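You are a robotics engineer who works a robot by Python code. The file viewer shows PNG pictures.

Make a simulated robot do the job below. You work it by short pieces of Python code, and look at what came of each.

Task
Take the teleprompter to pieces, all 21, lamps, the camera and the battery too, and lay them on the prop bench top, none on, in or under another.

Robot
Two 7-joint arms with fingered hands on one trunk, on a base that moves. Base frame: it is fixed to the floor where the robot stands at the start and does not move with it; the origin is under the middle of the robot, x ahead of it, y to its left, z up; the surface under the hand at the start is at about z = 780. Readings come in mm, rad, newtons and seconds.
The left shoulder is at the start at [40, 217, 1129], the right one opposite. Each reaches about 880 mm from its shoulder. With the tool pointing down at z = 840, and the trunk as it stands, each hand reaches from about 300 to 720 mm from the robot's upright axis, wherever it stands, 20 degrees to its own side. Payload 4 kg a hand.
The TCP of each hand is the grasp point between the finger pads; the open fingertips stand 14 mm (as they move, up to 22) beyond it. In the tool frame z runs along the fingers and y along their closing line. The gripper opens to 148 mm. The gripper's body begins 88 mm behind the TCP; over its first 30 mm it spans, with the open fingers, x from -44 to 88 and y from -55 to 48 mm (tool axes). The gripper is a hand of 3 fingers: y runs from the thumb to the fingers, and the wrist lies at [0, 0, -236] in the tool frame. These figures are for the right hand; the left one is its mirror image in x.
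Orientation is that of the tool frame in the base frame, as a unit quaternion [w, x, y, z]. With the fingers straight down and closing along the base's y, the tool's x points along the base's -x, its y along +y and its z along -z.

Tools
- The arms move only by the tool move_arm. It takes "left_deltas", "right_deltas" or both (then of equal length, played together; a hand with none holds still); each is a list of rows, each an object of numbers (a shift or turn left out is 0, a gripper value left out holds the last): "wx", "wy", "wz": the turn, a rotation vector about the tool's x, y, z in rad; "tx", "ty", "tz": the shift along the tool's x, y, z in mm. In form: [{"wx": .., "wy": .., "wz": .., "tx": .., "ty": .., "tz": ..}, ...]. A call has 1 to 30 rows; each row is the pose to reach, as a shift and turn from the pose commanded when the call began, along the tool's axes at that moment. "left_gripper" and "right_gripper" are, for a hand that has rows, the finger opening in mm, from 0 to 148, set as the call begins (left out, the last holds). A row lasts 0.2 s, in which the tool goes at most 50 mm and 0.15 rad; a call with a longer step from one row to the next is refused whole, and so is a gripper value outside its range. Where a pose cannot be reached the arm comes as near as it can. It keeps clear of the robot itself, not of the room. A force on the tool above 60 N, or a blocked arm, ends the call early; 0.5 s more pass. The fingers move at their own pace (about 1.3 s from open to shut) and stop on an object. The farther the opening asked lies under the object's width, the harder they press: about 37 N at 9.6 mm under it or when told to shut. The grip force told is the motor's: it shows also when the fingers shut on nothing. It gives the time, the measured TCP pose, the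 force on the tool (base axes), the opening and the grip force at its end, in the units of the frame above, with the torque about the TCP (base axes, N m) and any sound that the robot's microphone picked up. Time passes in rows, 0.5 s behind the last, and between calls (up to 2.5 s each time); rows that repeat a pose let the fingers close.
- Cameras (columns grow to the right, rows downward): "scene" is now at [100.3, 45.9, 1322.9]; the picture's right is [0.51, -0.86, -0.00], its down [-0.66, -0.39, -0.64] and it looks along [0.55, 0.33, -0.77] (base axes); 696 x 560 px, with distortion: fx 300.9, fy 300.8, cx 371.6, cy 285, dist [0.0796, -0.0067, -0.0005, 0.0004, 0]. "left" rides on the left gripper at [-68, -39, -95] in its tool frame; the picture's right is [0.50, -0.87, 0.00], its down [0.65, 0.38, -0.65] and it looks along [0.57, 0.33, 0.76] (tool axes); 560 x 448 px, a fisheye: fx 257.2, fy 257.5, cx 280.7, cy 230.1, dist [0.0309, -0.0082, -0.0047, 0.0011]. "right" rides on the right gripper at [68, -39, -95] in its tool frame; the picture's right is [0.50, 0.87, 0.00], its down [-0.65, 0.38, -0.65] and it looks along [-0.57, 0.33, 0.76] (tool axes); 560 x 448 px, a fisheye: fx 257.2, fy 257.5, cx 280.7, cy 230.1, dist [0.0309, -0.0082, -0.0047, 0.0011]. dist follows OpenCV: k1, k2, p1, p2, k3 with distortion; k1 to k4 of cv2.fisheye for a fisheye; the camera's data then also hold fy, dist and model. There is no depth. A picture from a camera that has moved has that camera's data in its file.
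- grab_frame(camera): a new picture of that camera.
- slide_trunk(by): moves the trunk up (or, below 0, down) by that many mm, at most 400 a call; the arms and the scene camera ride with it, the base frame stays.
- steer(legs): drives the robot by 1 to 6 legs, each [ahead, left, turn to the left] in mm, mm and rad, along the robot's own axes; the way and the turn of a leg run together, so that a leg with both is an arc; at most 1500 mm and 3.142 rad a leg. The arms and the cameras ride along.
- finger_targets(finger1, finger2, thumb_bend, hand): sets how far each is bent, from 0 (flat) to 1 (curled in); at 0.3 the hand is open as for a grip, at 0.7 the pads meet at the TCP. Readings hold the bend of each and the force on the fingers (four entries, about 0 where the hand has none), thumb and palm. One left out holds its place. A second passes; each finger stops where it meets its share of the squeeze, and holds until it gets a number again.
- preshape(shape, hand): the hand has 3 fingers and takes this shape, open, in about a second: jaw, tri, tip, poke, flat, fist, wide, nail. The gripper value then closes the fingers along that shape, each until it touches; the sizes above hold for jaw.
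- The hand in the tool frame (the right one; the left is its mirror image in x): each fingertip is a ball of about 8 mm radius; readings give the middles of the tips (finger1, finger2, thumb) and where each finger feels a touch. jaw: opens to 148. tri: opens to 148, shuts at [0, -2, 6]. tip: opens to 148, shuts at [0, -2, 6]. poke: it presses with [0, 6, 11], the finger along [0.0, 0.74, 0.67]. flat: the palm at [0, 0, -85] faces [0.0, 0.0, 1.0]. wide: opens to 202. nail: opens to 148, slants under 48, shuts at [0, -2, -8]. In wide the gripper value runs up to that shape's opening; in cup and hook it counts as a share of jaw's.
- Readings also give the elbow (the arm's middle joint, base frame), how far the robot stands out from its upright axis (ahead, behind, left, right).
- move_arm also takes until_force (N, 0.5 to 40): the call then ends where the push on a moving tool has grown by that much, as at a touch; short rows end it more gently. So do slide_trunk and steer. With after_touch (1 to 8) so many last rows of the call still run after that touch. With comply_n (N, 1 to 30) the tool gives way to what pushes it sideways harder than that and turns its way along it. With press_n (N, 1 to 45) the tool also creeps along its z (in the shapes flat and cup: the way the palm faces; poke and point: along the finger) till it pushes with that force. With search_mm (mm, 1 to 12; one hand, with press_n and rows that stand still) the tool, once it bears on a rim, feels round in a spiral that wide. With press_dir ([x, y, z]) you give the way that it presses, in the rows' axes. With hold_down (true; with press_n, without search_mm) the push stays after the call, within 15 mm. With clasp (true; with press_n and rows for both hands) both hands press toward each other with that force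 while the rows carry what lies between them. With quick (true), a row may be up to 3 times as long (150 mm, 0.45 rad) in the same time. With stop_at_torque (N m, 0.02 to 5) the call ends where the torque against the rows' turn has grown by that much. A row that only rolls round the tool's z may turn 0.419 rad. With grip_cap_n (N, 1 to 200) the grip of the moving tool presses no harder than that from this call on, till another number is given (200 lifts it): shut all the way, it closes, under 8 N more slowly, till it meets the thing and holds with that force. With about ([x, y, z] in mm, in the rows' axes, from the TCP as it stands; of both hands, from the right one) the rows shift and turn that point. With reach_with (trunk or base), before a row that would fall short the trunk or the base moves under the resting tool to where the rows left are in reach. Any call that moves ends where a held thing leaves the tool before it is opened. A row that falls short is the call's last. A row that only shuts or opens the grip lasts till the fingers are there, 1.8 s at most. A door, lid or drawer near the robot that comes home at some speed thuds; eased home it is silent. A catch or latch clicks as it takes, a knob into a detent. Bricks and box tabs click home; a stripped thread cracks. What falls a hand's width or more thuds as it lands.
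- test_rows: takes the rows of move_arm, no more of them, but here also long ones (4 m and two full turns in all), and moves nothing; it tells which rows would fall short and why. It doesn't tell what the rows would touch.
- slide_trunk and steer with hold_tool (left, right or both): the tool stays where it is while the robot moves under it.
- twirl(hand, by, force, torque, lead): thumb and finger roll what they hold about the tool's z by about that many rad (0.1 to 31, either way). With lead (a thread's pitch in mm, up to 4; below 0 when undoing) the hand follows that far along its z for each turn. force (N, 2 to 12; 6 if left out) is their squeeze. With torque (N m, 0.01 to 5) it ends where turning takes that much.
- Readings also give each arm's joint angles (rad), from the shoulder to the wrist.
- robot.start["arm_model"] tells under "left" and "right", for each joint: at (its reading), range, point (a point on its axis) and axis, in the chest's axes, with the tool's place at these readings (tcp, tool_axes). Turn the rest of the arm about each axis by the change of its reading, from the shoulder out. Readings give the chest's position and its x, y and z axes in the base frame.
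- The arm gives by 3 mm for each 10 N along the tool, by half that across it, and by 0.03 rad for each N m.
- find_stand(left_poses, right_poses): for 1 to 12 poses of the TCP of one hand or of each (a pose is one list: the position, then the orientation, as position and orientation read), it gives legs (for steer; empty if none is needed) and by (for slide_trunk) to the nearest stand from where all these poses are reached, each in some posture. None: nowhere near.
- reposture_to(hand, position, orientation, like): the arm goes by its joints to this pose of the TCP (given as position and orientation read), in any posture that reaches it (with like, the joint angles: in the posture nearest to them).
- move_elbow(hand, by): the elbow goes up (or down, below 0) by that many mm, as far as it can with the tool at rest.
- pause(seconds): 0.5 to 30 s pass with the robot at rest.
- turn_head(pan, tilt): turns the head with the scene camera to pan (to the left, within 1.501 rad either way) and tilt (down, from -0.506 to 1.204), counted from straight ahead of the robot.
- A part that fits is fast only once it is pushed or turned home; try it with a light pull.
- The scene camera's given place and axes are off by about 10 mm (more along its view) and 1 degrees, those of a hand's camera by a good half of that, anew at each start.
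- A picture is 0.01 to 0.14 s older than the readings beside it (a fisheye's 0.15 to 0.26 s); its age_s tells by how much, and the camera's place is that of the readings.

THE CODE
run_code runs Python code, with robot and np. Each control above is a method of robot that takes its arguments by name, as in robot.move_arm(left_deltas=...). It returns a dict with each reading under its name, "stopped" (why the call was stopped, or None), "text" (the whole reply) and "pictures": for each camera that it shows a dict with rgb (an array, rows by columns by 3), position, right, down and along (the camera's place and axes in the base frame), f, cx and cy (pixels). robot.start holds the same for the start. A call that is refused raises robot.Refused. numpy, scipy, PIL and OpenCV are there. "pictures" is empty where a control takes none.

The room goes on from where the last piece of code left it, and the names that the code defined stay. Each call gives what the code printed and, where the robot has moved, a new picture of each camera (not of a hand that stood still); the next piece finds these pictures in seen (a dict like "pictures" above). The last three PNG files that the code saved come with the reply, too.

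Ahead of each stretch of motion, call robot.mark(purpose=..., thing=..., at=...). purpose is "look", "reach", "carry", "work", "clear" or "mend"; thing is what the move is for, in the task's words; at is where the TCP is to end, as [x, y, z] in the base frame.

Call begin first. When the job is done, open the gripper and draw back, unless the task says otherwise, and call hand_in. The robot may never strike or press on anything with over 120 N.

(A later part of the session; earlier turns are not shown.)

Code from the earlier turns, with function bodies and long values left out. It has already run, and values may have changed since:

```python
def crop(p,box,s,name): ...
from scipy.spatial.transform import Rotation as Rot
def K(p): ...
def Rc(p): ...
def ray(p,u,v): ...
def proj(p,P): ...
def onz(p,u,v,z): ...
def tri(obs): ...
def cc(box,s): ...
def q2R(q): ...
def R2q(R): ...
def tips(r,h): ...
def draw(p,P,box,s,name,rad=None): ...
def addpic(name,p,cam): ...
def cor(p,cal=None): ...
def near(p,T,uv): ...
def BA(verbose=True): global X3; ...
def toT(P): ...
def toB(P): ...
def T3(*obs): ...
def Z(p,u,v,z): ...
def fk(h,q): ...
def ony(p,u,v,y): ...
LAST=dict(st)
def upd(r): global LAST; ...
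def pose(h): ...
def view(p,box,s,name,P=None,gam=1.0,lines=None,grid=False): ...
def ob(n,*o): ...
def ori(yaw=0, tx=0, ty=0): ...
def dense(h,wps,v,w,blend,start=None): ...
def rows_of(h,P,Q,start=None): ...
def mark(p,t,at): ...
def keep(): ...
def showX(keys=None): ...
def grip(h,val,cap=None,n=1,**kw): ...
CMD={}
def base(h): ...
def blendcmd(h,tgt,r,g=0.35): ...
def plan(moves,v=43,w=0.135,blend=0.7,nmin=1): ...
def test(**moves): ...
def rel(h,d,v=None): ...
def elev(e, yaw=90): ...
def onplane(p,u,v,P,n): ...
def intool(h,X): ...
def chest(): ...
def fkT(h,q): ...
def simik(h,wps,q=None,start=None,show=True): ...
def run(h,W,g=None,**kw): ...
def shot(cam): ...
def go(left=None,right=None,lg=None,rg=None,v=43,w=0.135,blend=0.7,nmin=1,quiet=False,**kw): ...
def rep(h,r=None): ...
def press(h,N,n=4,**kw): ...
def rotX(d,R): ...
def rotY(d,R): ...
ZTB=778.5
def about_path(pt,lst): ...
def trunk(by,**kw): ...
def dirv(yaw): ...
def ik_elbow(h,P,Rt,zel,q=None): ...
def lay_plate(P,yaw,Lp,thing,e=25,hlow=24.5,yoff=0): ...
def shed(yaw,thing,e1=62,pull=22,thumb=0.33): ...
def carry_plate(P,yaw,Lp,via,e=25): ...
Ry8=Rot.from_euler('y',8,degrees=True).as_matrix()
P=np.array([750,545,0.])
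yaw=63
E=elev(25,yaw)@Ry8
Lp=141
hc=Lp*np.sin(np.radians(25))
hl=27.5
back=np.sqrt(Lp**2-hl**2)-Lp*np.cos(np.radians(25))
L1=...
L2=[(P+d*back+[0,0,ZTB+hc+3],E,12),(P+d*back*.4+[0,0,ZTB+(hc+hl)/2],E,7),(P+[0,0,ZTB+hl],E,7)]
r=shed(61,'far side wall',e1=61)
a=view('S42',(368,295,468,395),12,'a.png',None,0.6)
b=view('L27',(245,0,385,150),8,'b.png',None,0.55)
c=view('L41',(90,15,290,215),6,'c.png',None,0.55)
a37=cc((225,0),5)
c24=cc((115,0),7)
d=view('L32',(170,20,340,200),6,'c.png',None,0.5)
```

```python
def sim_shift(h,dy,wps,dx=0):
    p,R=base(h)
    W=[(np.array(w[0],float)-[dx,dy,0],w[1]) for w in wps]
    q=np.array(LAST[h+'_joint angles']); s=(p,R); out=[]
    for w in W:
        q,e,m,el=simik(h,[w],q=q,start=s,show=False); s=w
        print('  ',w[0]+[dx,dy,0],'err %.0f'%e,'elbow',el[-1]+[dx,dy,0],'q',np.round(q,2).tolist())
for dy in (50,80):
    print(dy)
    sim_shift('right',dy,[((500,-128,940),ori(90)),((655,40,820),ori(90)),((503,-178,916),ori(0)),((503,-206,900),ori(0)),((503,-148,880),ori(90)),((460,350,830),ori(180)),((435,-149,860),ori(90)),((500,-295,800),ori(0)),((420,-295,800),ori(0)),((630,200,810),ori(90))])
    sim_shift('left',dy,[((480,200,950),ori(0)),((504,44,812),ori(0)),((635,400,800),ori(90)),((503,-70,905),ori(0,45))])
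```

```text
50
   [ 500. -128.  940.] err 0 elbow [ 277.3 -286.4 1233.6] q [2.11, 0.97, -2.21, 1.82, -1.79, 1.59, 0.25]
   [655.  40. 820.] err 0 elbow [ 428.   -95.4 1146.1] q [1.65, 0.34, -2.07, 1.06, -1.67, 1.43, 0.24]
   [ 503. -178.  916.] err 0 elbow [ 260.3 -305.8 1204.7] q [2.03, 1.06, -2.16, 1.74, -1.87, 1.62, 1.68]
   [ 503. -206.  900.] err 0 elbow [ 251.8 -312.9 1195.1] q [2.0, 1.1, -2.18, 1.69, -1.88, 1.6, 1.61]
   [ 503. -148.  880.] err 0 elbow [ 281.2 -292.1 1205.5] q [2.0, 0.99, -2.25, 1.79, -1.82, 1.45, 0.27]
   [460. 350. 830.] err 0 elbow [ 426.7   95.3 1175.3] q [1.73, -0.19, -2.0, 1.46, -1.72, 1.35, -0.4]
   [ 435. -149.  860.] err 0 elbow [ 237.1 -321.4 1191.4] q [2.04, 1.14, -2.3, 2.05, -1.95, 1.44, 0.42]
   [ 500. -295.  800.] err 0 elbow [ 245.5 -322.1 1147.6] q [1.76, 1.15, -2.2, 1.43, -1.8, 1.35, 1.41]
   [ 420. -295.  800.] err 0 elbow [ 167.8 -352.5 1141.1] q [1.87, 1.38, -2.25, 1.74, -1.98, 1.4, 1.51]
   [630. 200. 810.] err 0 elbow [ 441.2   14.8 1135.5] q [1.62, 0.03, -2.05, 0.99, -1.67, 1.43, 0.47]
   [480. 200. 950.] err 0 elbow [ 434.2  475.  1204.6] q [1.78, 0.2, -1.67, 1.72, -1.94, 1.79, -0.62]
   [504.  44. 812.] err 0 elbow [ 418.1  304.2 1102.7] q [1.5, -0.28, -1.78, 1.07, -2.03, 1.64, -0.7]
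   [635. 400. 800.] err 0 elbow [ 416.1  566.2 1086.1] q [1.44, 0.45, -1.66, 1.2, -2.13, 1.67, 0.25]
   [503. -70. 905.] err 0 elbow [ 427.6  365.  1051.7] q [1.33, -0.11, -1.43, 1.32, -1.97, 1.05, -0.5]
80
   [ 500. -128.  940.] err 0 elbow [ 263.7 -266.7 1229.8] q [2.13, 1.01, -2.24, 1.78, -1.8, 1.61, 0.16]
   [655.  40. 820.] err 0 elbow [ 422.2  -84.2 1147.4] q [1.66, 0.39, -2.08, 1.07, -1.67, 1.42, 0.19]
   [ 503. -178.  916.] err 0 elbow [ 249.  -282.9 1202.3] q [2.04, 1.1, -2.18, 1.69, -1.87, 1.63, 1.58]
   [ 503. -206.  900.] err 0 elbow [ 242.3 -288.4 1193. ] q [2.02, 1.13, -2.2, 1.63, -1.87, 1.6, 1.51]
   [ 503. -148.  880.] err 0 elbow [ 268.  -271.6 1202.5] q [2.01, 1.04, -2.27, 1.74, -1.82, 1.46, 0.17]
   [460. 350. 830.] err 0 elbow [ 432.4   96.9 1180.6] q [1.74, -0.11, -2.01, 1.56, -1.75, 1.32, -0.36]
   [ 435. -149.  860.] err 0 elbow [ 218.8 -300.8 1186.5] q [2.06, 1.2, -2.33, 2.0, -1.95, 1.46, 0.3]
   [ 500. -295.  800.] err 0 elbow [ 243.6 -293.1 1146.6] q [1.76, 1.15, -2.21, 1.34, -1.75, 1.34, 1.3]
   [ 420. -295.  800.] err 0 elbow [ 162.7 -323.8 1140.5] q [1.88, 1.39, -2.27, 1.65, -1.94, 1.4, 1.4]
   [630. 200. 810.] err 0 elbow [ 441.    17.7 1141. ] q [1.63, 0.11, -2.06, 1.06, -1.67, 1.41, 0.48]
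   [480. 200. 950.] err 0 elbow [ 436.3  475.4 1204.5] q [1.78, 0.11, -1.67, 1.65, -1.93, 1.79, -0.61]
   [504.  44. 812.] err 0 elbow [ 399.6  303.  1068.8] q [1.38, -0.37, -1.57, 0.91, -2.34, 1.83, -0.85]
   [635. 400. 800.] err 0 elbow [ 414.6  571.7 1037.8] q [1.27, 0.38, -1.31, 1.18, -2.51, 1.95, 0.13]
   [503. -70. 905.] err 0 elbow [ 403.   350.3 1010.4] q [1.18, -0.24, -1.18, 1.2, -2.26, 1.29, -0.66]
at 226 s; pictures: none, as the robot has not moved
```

```python
p,R=base('left')
L=[(p+[-25,14,50],R,25),((600,380,930),ori(35,20)),((490,160,950),ori(0,20))]
mark('clear','far side wall',L[-1][0])
r=run('left',L,g=20)
b0={h:(base(h),pose(h)) for h in ('left','right')}; x0=np.array(LAST['robot x, y, heading'])
mark('reach','microphone',pose('right')[0]+[0,70,0])
r=upd(robot.steer(legs=[[0,70,0]]))
x1=np.array(LAST['robot x, y, heading']); print(x0,x1,np.round(x1[2]-x0[2],4),toT([x1[0],x1[1],0]))
for h in b0:
    (pc,Rc_),(pm,Rm)=b0[h]; p,R=pose(h); CMD[h]=(p+0.5*(pc-pm),R); rep(h)
```

```text
16 rows: ['every row is in reach']
left p [488.9 156.1 950.2] z [0.0, -0.34, -0.94] F [ 0.7 -0.8  0.3] T [-0.02, -0.02, 0.0] open 19.2 grip 0.1 stop 
   elbow [ 417.   509.2 1152.1] q [1.62, 0.43, -1.51, 1.87, -1.92, 1.54, -0.57] ff [0.0, 0.0, 0.0, 0.0, 0.1, 0.1] t 229.9 out [638.0, 276.0, 399.0, 527.0]
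[-19.1 171.2   0.3] [-42.7 238.8   0.3] 0.001 [ 34.9 240.1   0. ]
left p [490.  223.8 949.6] z [-0.0, -0.34, -0.94] F [-0.2  0.3  0. ] T [0.0, -0.02, 0.02] open 19.2 grip 0.1 stop 
   elbow [ 421.5  577.6 1152. ] q [1.62, 0.43, -1.51, 1.87, -1.91, 1.54, -0.58] ff [0.1, 0.0, 0.0, 0.0, 0.0, 0.0] t 231.8 out [638.0, 276.0, 398.0, 528.0]
right p [ 603.4 -136.3  989.8] z [-0.0, 0.0, -1.0] F [0.  1.  0.2] T [-0.02, -0.02, -0.02] open 38.5 grip 0.1 stop 
   elbow [ 325.9 -210.5 1253.2] q [2.07, 0.75, -2.19, 1.27, -1.68, 1.73, 0.2] ff [0.0, 0.0, 0.1, 0.0, 0.0, 0.1] t 231.8 out [638.0, 276.0, 398.0, 528.0]
at 232 s; pictures: scene, right, left
```

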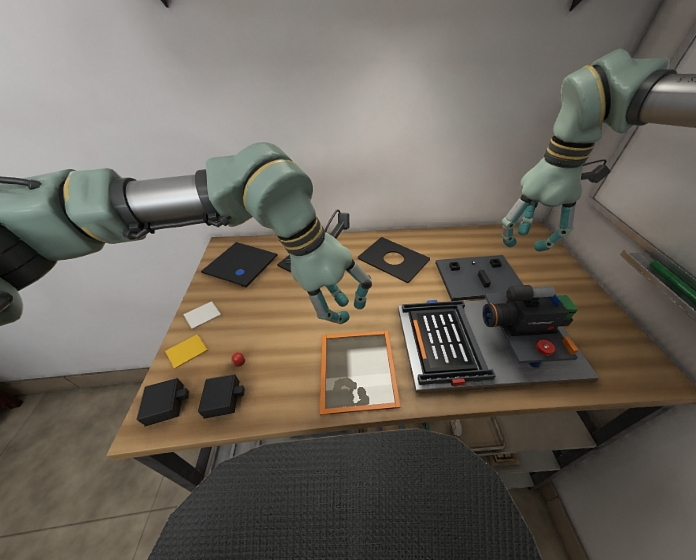

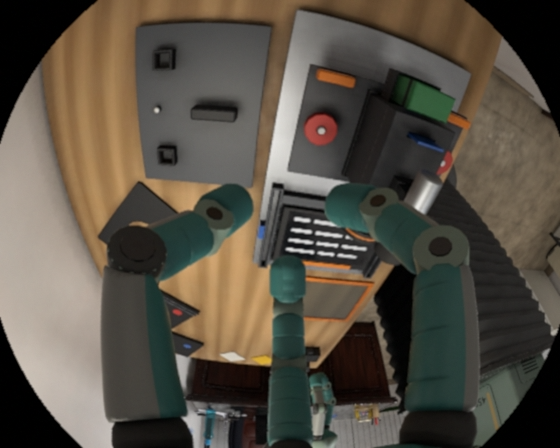

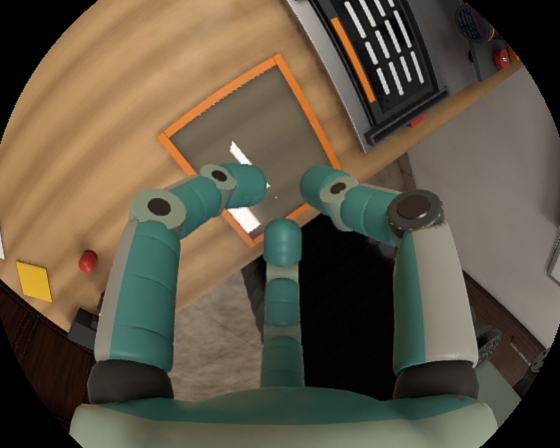

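```python
keep()
b30=cc((280,0),5); a2=cc((160,0),5); b24=cc((245,60),4)
print('socket far front',T3(('L30',*b30(597,470)),('R2',*a2(578,795))))
print('socket far rear',T3(('L30',*b30(745,405)),('R2',*a2(640,680))))
print('cam top far front',T3(('L30',*b30(420,350)),('R2',*a2(425,800))))
print('cam top far rear',T3(('L30',*b30(968,165)),('R2',*a2(705,305))))
print('cam top near rear',T3(('L30',*b30(1045,545)),('R2',*a2(1040,525))))
print('cam top near front',Z('L30',*b30(483,880),902))
print('card far',T3(('L30',*b30(997,320)),('R2',*a2(757,468))))
print('batt far rear',T3(('L30',*b30(1090,195)),('R2',*a2(862,190)),('R24',*b24(558,395))))
print('batt near rear',T3(('L30',*b30(1138,433)),('R2',*a2(1082,347)),('R24',*b24(710,440))))
print('batt far front',T3(('R2',*a2(775,318)),('R24',*b24(520,490))))
def cyl(y0,y1,r,z=933.5,x=503): 
    t=np.linspace(0,2*np.pi,17); o=[]
    for y in (y0,y1):
        Pn=np.stack([x+r*np.cos(t),np.full(17,y),z+r*np.sin(t)],1); o+=list(zip(Pn[:-1],Pn[1:]))
    return o
LN=cyl(-84,-117,13)+cyl(-117,-160,10)
view('L30',(280,0,530,190),5,'a.png',None,0.6,LN); view('R2',(200,60,380,250),6,'b.png',None,0.6,LN)
view('R44',(290,40,490,270),5,'c.png',[toT(X3[k]) for k in X3 if k.startswith(('nut','batt','card','cam','orange','base'))],0.6,LN)
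```

```text
pics 44 ['scene', 'right', 'left']
socket far front (array([ 511. , -121. ,  905.8]), [0.7, 0.7])
socket far rear (array([ 512.6, -142.2,  908. ]), [0.6, 0.6])
cam top far front (array([ 531.4, -106.8,  900.8]), [1.5, 1.5])
cam top far rear (array([ 531.4, -192.1,  900. ]), [0.4, 0.4])
cam top near rear (array([ 473.6, -192. ,  899.2]), [0.4, 0.4])
cam top near front [460.7 -87.9 902. ]
card far (array([ 515.9, -177.6,  916.8]), [0.0, 0.0])
batt far rear (array([ 521.8, -218.6,  893.7]), [0.6, 1.0, 0.9])
batt near rear (array([ 483.7, -218.1,  895.1]), [0.6, 1.1, 0.7])
batt far front (array([ 521.3, -195.2,  891.5]), [0.6, 0.6])
at 232 s; pictures: a.png, b.png, c.png
```

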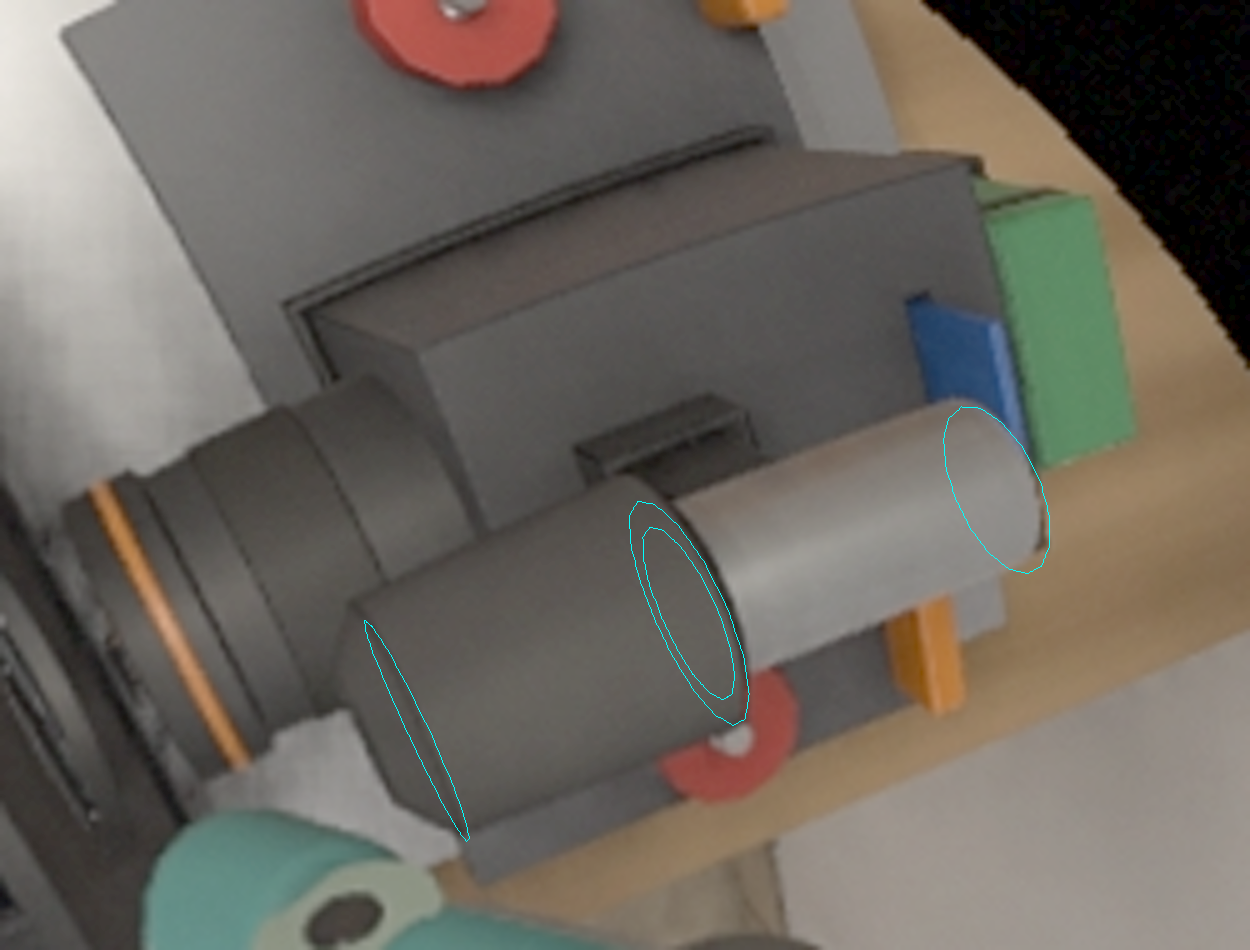

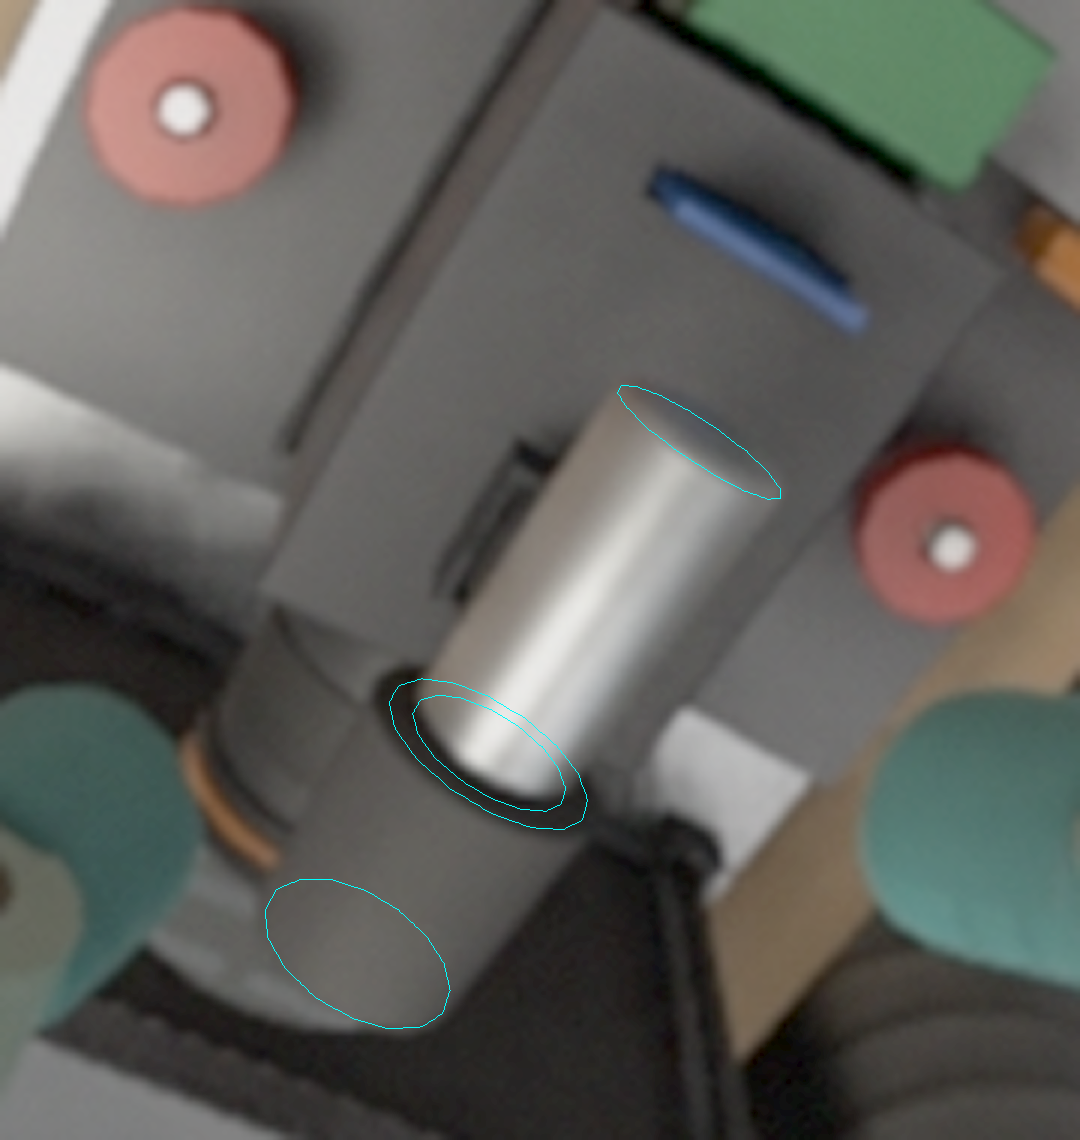

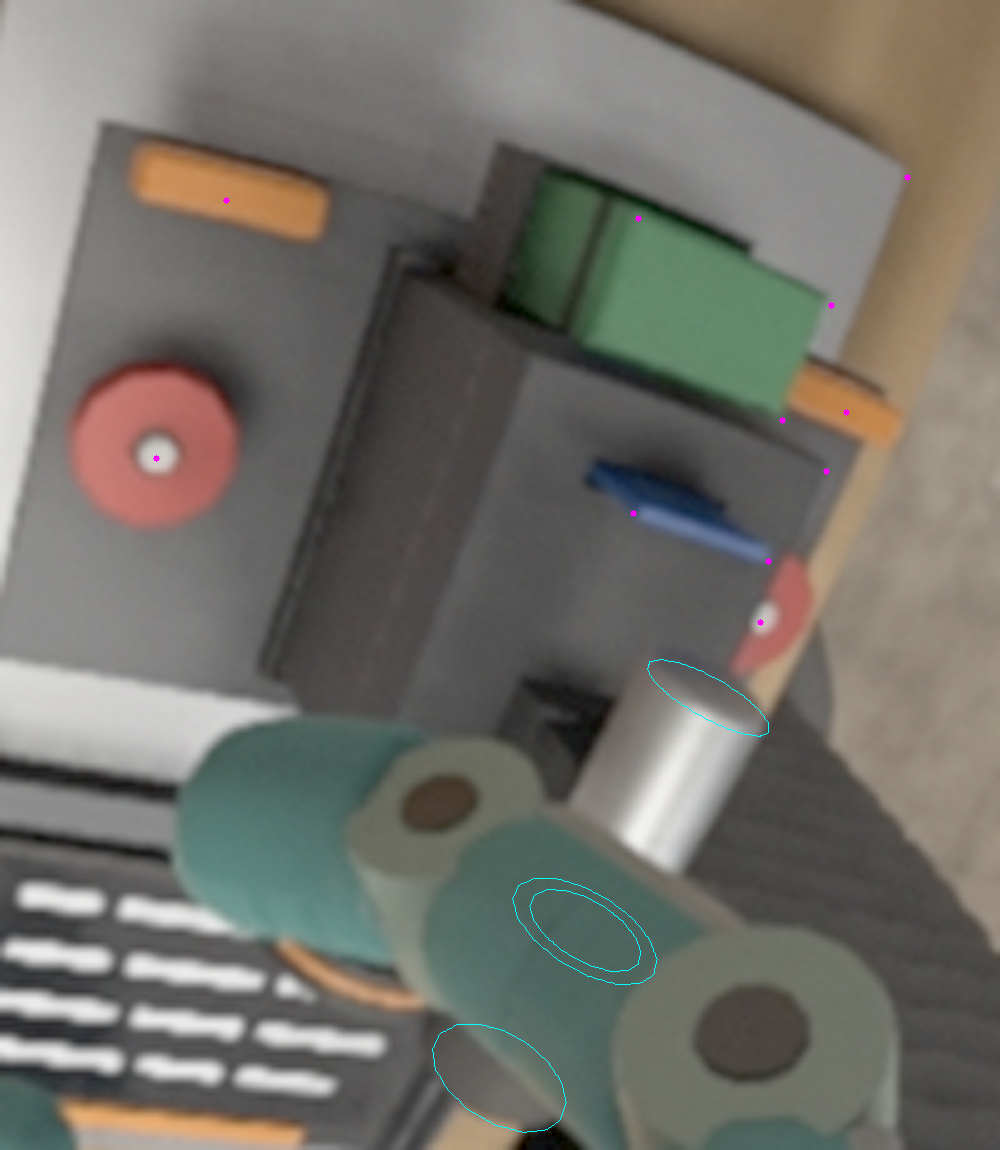

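```python
Rr=[((515,-131,990),ori(88)),((498,-131,975),ori(90),20),((498,-131,937.5),ori(90),10)]
simik('right',Rr)
mark('reach','microphone',Rr[-1][0])
r=run('right',Rr,g=70)
r=grip('right',0,cap=18,n=5)
```

```text
err 0.0 q [2.13, 1.0, -2.23, 1.8, -1.8, 1.6, 0.19] margin [0.76, 1.14, 0.34, 0.71, 1.06, 1.13, 2.81] elbow [ 266.3 -276.5 1229.6] minY -276 minZ 1230
10 rows: ['every row is in reach']
right p [ 496.5 -130.9  937.6] z [-0.0, 0.0, -1.0] F [-0.1 -0.8  0.7] T [-0.01, 0.03, 0.01] open 68.4 grip 0.0 stop 
   elbow [ 263.3 -278.9 1220.9] q [2.1, 1.03, -2.17, 1.82, -1.84, 1.65, 0.18] ff [0.0, 0.0, 0.1, 0.1, 0.0, 0.0] t 234.2 out [549.0, 276.0, 398.0, 597.0]
right p [ 495.8 -130.7  938.4] z [-0.0, 0.0, -1.0] F [-0.4 -0.3 -0.1] T [-0.07, 0.0, -0.01] open 25.2 grip 9.6 stop 
   elbow [ 258.5 -277.  1220.8] q [2.1, 1.03, -2.17, 1.82, -1.84, 1.65, 0.18] ff [3.1, 0.2, 0.0, 0.1, 1.1, 0.0] t 236.9 out [549.0, 276.0, 398.0, 597.0]
   >> right_touch: [[9.5, 1.1, 6.5], -, [0.3, -16.9, 5.6]]
   tips [[10.7, 7.7, 8.7], [-24.4, 14.3, 5.4], [-0.2, -23.7, 5.5]]
at 237 s; pictures: scene, right
```

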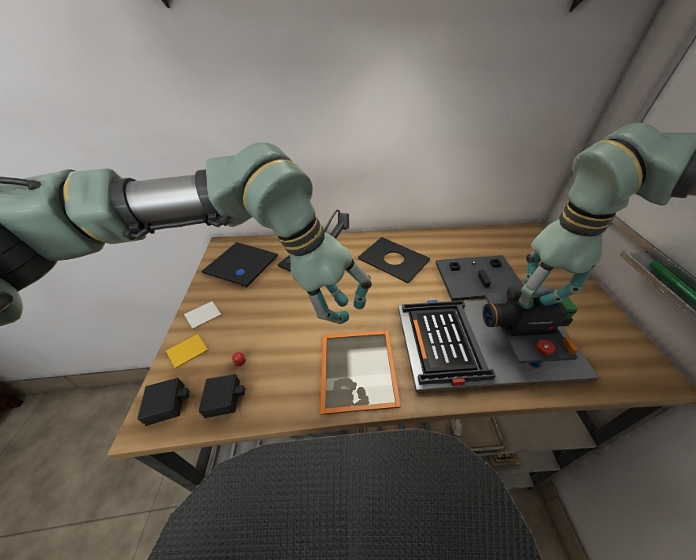

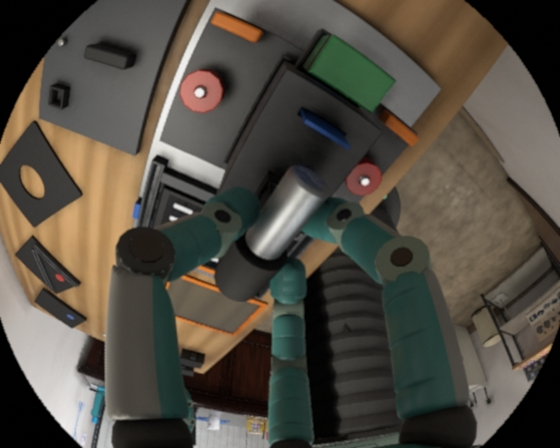

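```python
keep()
mark('work','microphone',(498,-131,960))
r=go(right=[rel('right',(0,0,8),2),rel('right',(0,0,22),4)],blend=0.3,until_force=12)
print(r['right_fingertips'])
```

```text
pics 45 ['scene', 'right', 'left']
right p [ 495.8 -128.9  960.1] z [-0.0, 0.0, -1.0] F [-0.   0.3 -0.8] T [-0.0, -0.01, 0.02] open 21.3 grip 18.0 stop 
   elbow [ 259.3 -275.9 1234.7] q [2.14, 1.03, -2.16, 1.81, -1.83, 1.7, 0.15] ff [24.2, 0.1, 0.0, 0.1, 17.2, 0.2] t 239.2 out [549.0, 276.0, 398.0, 596.0]
   >> right_touch: [[-1.6, 3.4, 2.7], -, [-0.9, -16.9, 5.1]]
   >> heard: pop
[[0.2, 6.5, 4.0], [-9.6, 8.8, 1.3], [-0.5, -22.5, 6.4]]
at 239 s; pictures: scene, right
```

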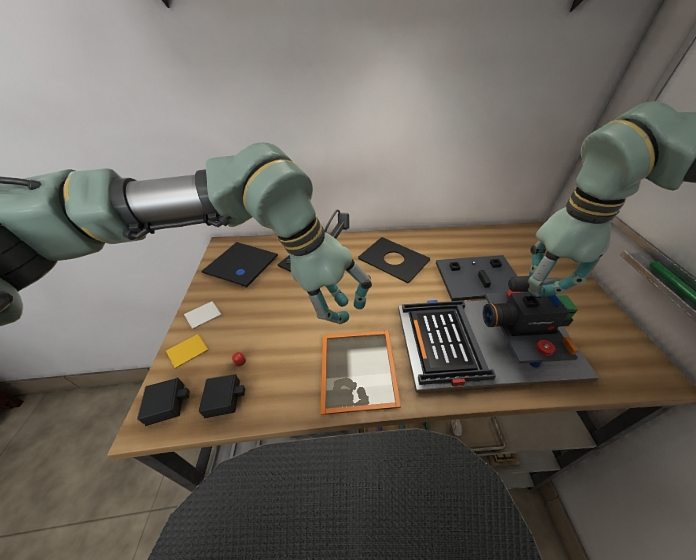

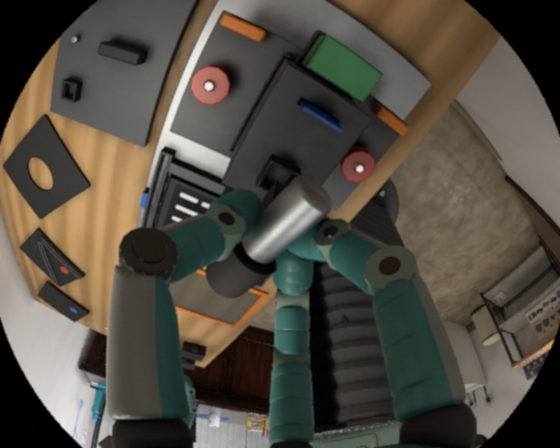

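```python
keep()
EM=elev(55,102)
Rr=[((510,-120,985),ori(92,3),25),((640,55,920),elev(60,100)),((652,74,830),EM,30)]
simik('right',Rr+[((652,74,805),EM)])
mark('carry','microphone',(652,74,808))
r=run('right',Rr)
r=go(right=[((652,74,816),EM,6),((652,74,802),EM,2.5)],blend=0.3,until_force=2.5)
```

```text
pics 46 ['scene', 'right', 'left']
err 0.0 q [1.54, 0.62, -1.98, 1.73, -2.58, 1.01, 1.0] margin [0.83, 1.02, 0.4, 0.67, 0.28, 1.17, 2.0] elbow [ 384.7 -170.  1112.9] minY -277 minZ 1113
12 rows: ['every row is in reach']
right p [653.2  76.4 830.6] z [0.56, 0.12, -0.82] F [ 0.8 -0.3 -1. ] T [0.01, -0.01, -0.01] open 21.3 grip 17.9 stop 
   elbow [ 382.1 -174.4 1128.6] q [1.6, 0.64, -1.96, 1.78, -2.55, 1.07, 0.98] ff [25.2, 0.1, 0.1, 0.0, 16.9, 0.0] t 242.5 out [654.0, 276.0, 399.0, 488.0]
   >> right_touch: [[-2.3, 3.6, 3.1], -, [-0.9, -17.1, 5.2]]
right p [651.8  73.4 807.2] z [0.56, 0.11, -0.82] F [0.2 0.  0.4] T [-0.02, -0.02, -0.03] open 21.3 grip 18.4 stop stopped in row 9 (right hand): the force on the tool changed by as much as was asked; the commanded pose now l
   elbow [ 387.  -172.7 1113.2] q [1.55, 0.63, -1.98, 1.76, -2.6, 1.03, 1.01] ff [25.8, 0.1, 0.1, 0.0, 17.4, 0.0] t 245.0 out [653.0, 276.0, 399.0, 487.0]
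   >> right_touch: [[-1.7, 3.9, 3.7], -, [-1.5, -16.8, 5.0]]
at 245 s; pictures: scene, right
```

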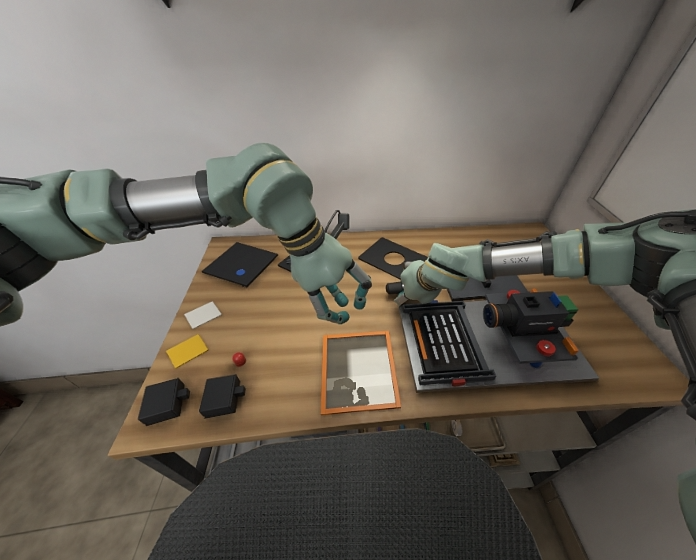

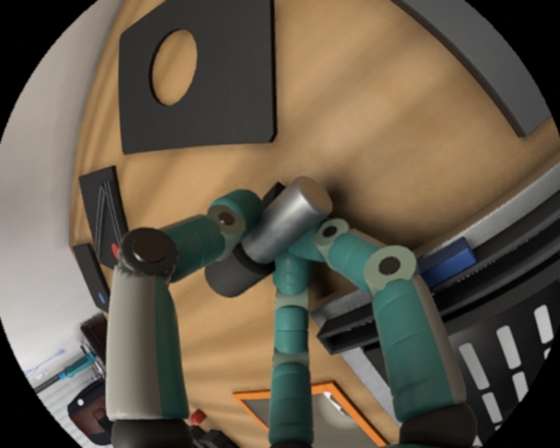

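```python
keep()
p,R=base('right')
mark('clear','microphone',p-R[:,2]*45)
r=go(right=[(p+[0,0,3],R,1),(p+[0,0,3]-R[:,2]*45,R,12)],rg=72,blend=0.3)
```

```text
pics 47 ['scene', 'right', 'left']
right p [625.5  67.4 844.2] z [0.56, 0.12, -0.82] F [-0.9 -0.  -0.2] T [-0.03, -0.0, 0.04] open 72.4 grip 0.0 stop 
   elbow [ 372.6 -192.  1137.3] q [1.63, 0.7, -1.97, 1.91, -2.6, 1.13, 1.01] ff [0.0, 0.0, 0.0, 0.1, 0.0, 0.1] t 247.7 out [643.0, 276.0, 399.0, 504.0]
at 248 s; pictures: scene, right
```

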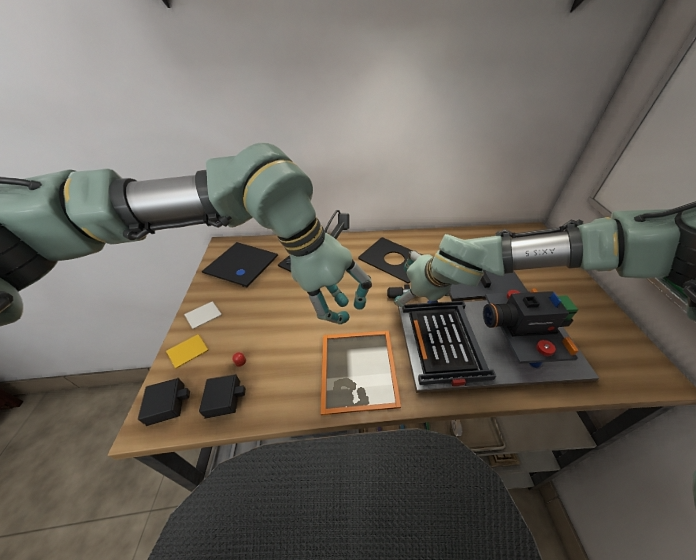

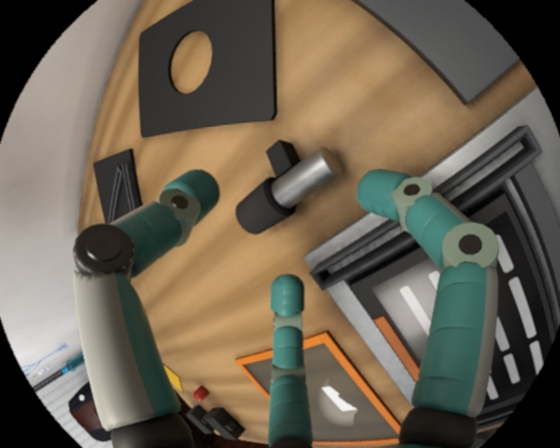

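```python
keep()
print('mic',Z('R48',240,218,792),Z('R48',335,158,789),Z('R48',275,147,785))
Rr=[((575,-20,945),ori(130,15)),((506,-170,965),ori(178)),((503,-180,942),ori(180),15)]
simik('right',Rr)
mark('reach','memory card',Rr[-1][0])
r=run('right',Rr,g=24)
```

```text
pics 48 ['scene', 'right', 'left']
mic [664.5 130.5 792. ] [650.3  42.5 789. ] [685.  72. 785.]
err 0.0 q [2.2, 1.04, -2.34, 1.69, -1.76, 1.59, -1.55] margin [0.75, 1.09, 0.22, 0.62, 0.29, 1.25, 1.45] elbow [ 250.1 -283.4 1235.6] minY -283 minZ 1139
15 rows: ['every row is in reach']
right p [ 503.3 -181.1  941.6] z [0.0, 0.0, -1.0] F [-0.7  0.1  0.4] T [0.0, -0.03, 0.0] open 22.9 grip 0.1 stop 
   elbow [ 245.2 -291.3 1214.4] q [2.12, 1.09, -2.2, 1.71, -1.86, 1.69, -1.57] ff [0.0, 0.0, 0.1, 0.0, 0.0, 0.0] t 251.6 out [565.0, 276.0, 398.0, 606.0]
at 252 s; pictures: scene, right
```

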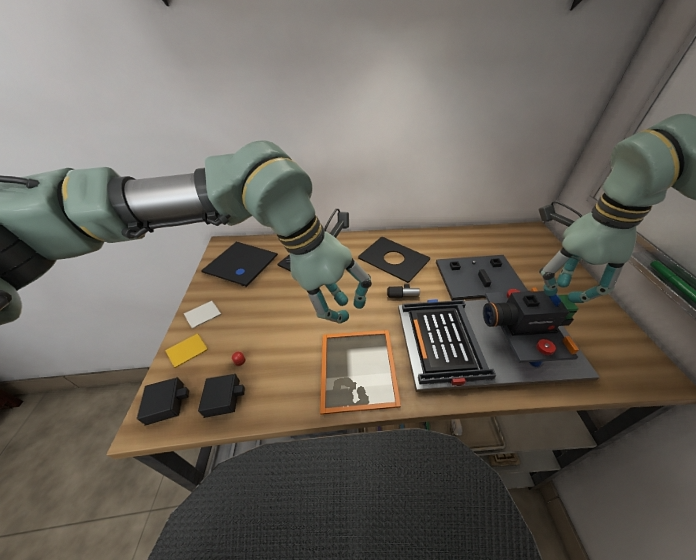

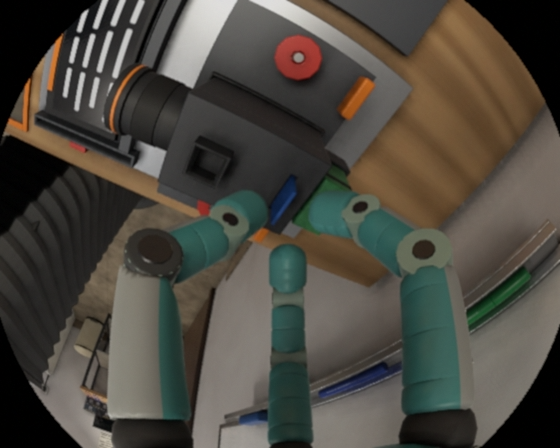

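```python
keep()
c=view('R49',(150,20,420,260),5,'c.png',[toT(X3[k]) for k in X3 if k.startswith(('nut','batt','card','cam','orange','base'))]+[(531.4,-106.8,900.8),(531.4,-192,900)],0.6)
```

```text
pics 49 ['scene', 'right', 'left']
at 252 s; pictures: c.png
```

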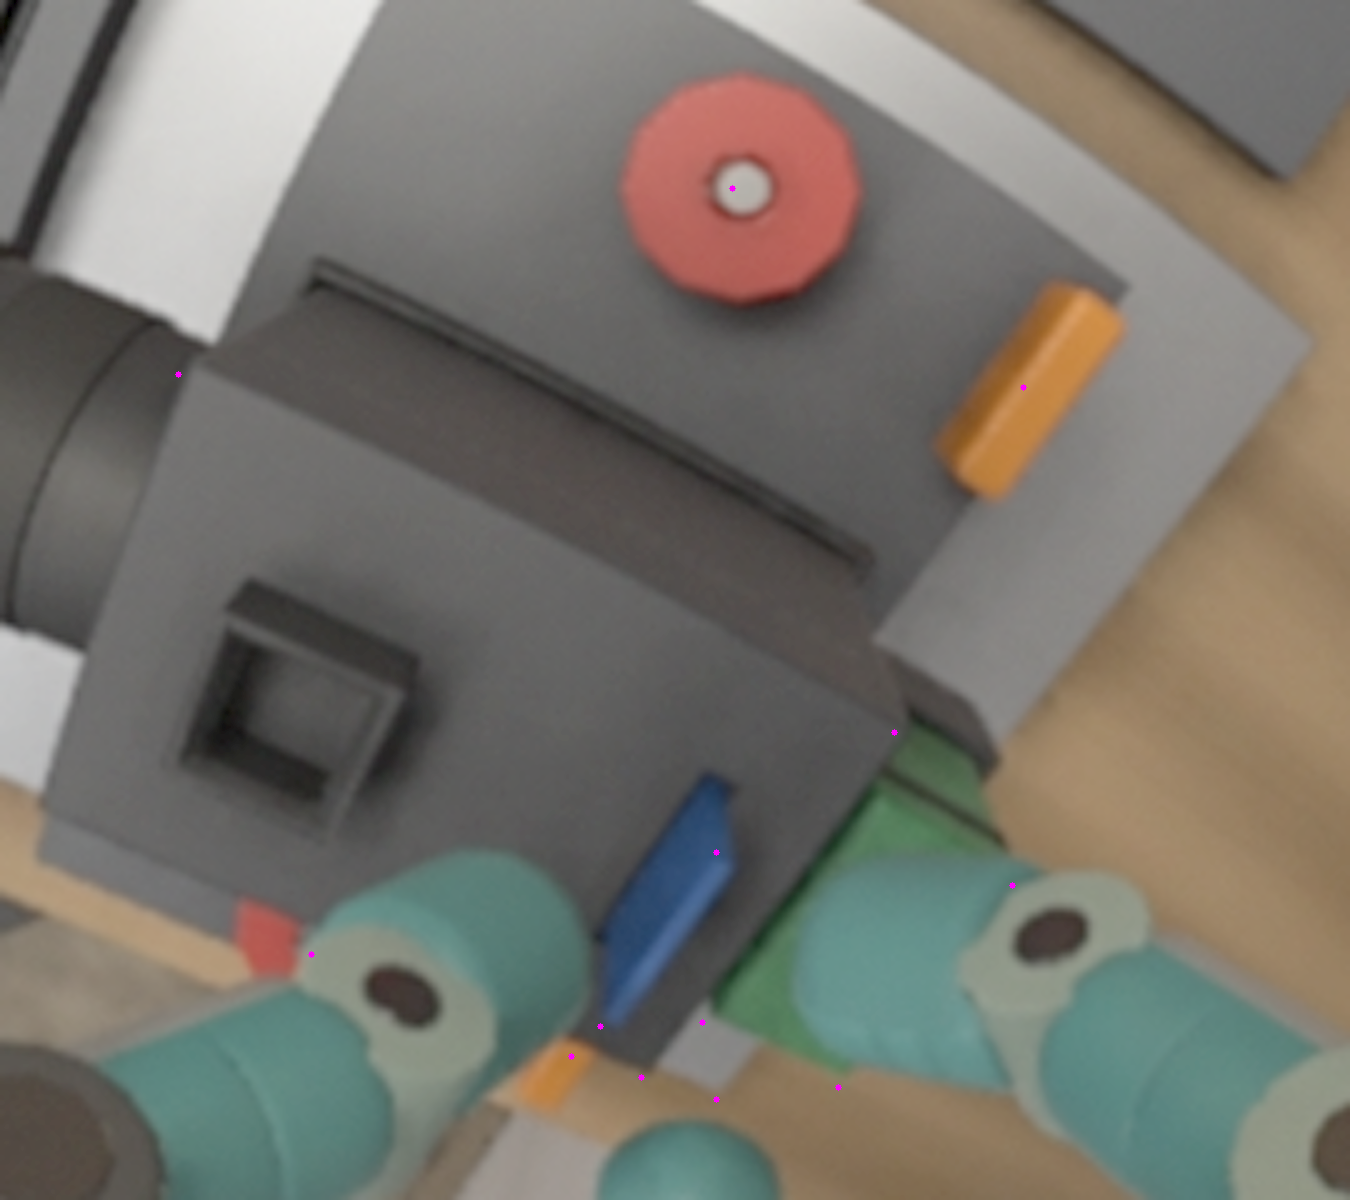

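```python
print(Z('R49',*c(730,862),916.3),Z('R49',*c(613,1022),916.3))
G=(503.3,-180.7,917.8)
mark('reach','memory card',G)
r=go(right=[(G,ori(180),8)],blend=0.4)
r=grip('right',0,cap=12,n=3)
if r['right_opening']<7:
    mark('work','memory card',(503,-181,945))
    r=go(right=[rel('right',(0,0,8),3),rel('right',(0,0,28),5)],blend=0.3,until_force=10)
```

```text
[ 515.7 -179.2  916.3] [ 491.2 -178.8  916.3]
right p [ 503.6 -180.6  918.1] z [0.0, 0.0, -1.0] F [-0.8 -0.5  2. ] T [0.02, 0.03, -0.02] open 23.1 grip 0.1 stop 
   elbow [ 248.2 -294.4 1204.1] q [2.07, 1.09, -2.19, 1.71, -1.87, 1.63, -1.54] ff [0.1, 0.9, 0.0, 0.0, 0.7, 0.0] t 253.2 out [565.0, 276.0, 399.0, 607.0]
   >> right_touch: [-, [-15.1, 9.0, 14.7], [-0.8, -22.3, 14.8]]
right p [ 504.2 -180.5  917.9] z [0.0, 0.01, -1.0] F [0.1 0.7 2.7] T [0.05, -0.01, -0.02] open 0.3 grip 11.7 stop 
   elbow [ 248.2 -294.4 1204.1] q [2.07, 1.09, -2.19, 1.71, -1.86, 1.63, -1.54] ff [4.8, 4.2, 0.0, 0.0, 9.2, 0.0] t 254.5 out [565.0, 276.0, 398.0, 607.0]
   >> right_touch: [[5.1, -0.1, 5.8], [-5.4, 0.3, 6.2], [0.0, -5.0, 8.5]]
   tips [[5.5, 5.4, 6.3], [-6.8, 5.2, 6.4], [0.1, -8.8, 6.3]]
right p [ 504.3 -180.8  943.8] z [0.0, 0.0, -1.0] F [0.4 0.4 0.4] T [0.02, -0.01, -0.01] open 0.0 grip 12.1 stop 
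   elbow [ 242.7 -293.2 1217.4] q [2.12, 1.09, -2.19, 1.71, -1.86, 1.7, -1.57] ff [12.2, 11.9, 0.0, 0.1, 13.3, 0.0] t 256.6 out [565.0, 276.0, 399.0, 606.0]
   >> right_touch: [[3.0, 1.7, 7.0], [-3.6, 1.4, 6.4], [0.3, -2.8, 6.2]]
at 257 s; pictures: scene, right
```

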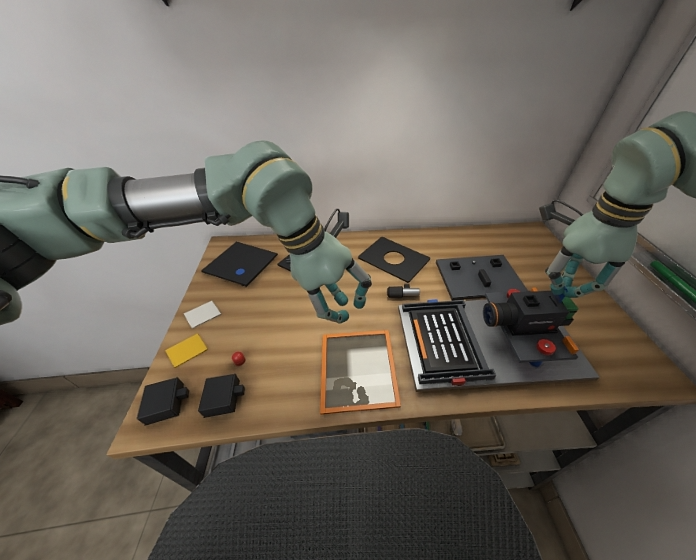

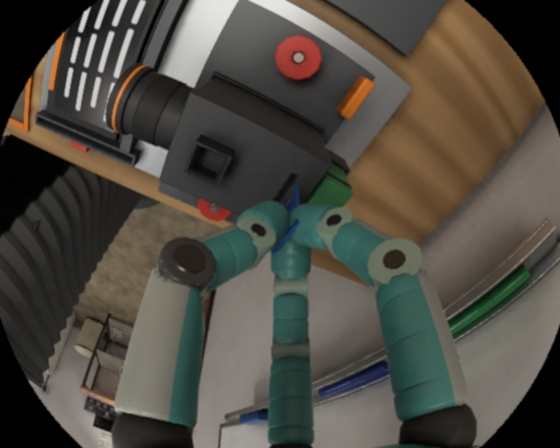

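```python
keep()
c=view('R50',(235,150,355,280),9,'c.png',None,0.6)
a=view('S50',(525,250,615,330),10,'a.png',None,0.6)
p,R=pose('right')
for uv in [(297,188),(298,222),(274,252)]: print(intool('right',onplane('R50',*uv,p+R[:,1]*-1,R[:,1])))
```

```text
pics 50 ['scene', 'right', 'left']
[11.6 -1.  29.6]
[ 9.7 -1.   2.8]
[-12.7  -1.    3.3]
at 257 s; pictures: c.png, a.png
```

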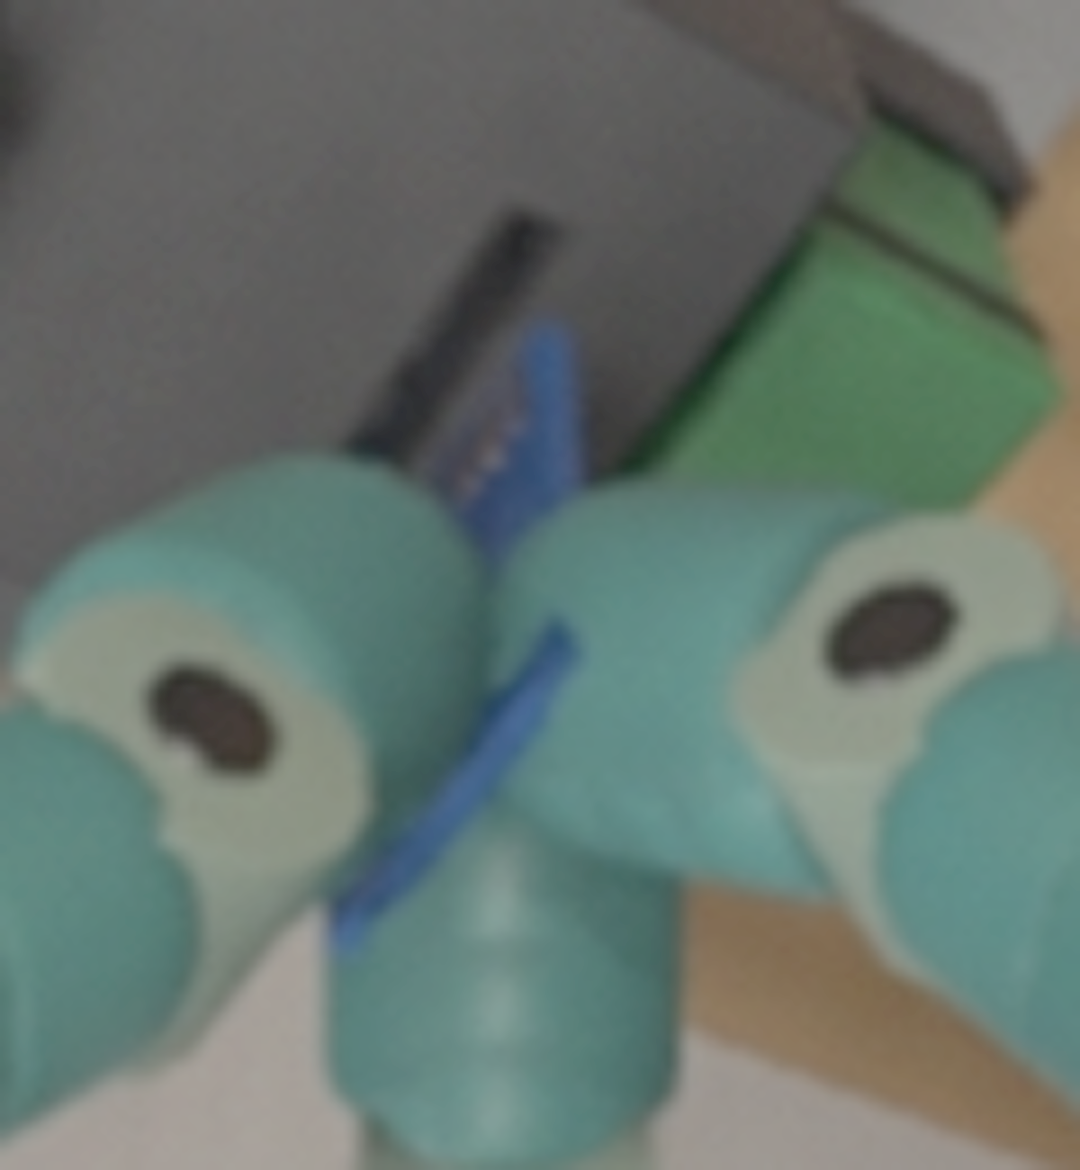

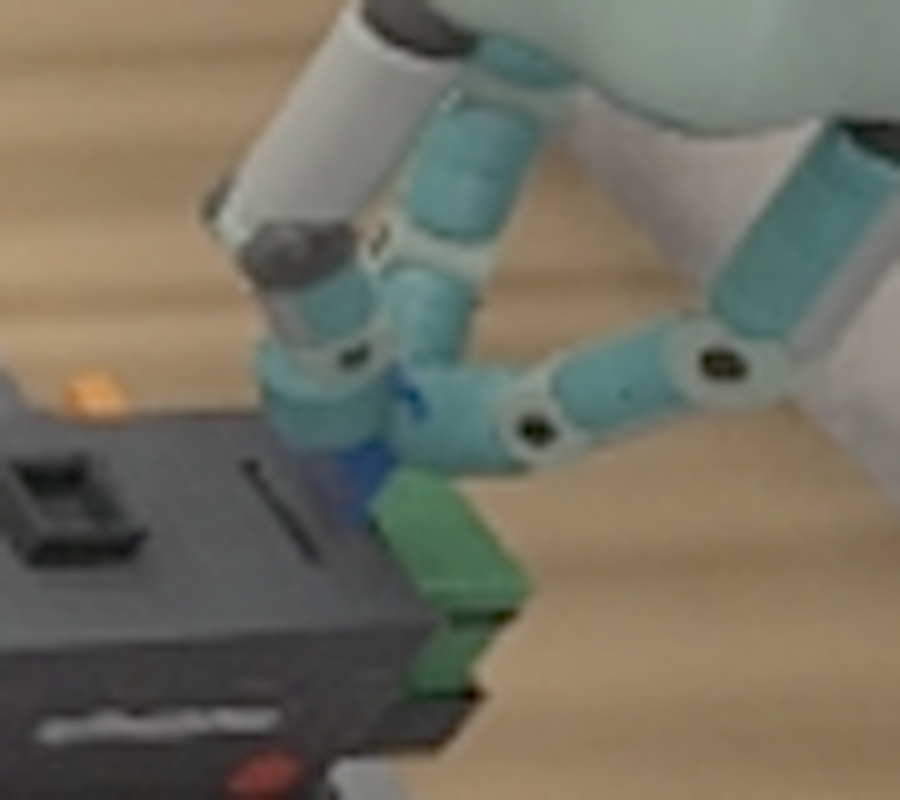

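```python
EC=elev(58,112)
Rr=[((510,-170,965),ori(176,2),25),((655,-15,910),elev(64,116)),((673,0,825),EC,30),((673,0,805),EC,7)]
simik('right',Rr)
mark('carry','memory card',Rr[-1][0])
r=run('right',Rr)
p,R=base('right')
mark('clear','memory card',p-R[:,2]*35)
r=go(right=[(p+[0,0,1.5],R,0.7),(p+[0,0,2]-R[:,2]*35,R,12)],rg=40,blend=0.3)
```

```text
err 0.0 q [1.48, 0.77, -1.85, 1.55, -2.18, 0.86, 0.37] margin [0.85, 1.17, 0.38, 0.83, 0.68, 1.15, 1.42] elbow [ 353.1 -213.2 1098. ] minY -289 minZ 1098
18 rows: ['every row is in reach']
right p [672.1   0.7 805.6] z [0.49, 0.19, -0.85] F [-1.3 -0.7  2.6] T [0.0, -0.05, 0.02] open 0.0 grip 12.3 stop 
   elbow [ 350.8 -217.1 1095.1] q [1.47, 0.78, -1.8, 1.58, -2.22, 0.9, 0.37] ff [13.2, 13.3, 0.0, 0.0, 14.9, 0.0] t 260.9 out [668.0, 276.0, 399.0, 530.0]
   >> right_touch: [[2.5, 3.1, 5.9], [-3.6, 2.1, 4.6], [-0.3, -2.5, 6.3]]
right p [656.2  -8.5 835.5] z [0.49, 0.19, -0.85] F [-0.1 -0.8 -0.2] T [-0.01, 0.03, -0.04] open 41.6 grip 0.1 stop 
   elbow [ 336.4 -232.6 1115.5] q [1.54, 0.84, -1.83, 1.68, -2.22, 0.95, 0.38] ff [0.0, 0.0, 0.0, 0.0, 0.0, 0.0] t 263.8 out [663.0, 276.0, 399.0, 545.0]
at 264 s; pictures: scene, right
```

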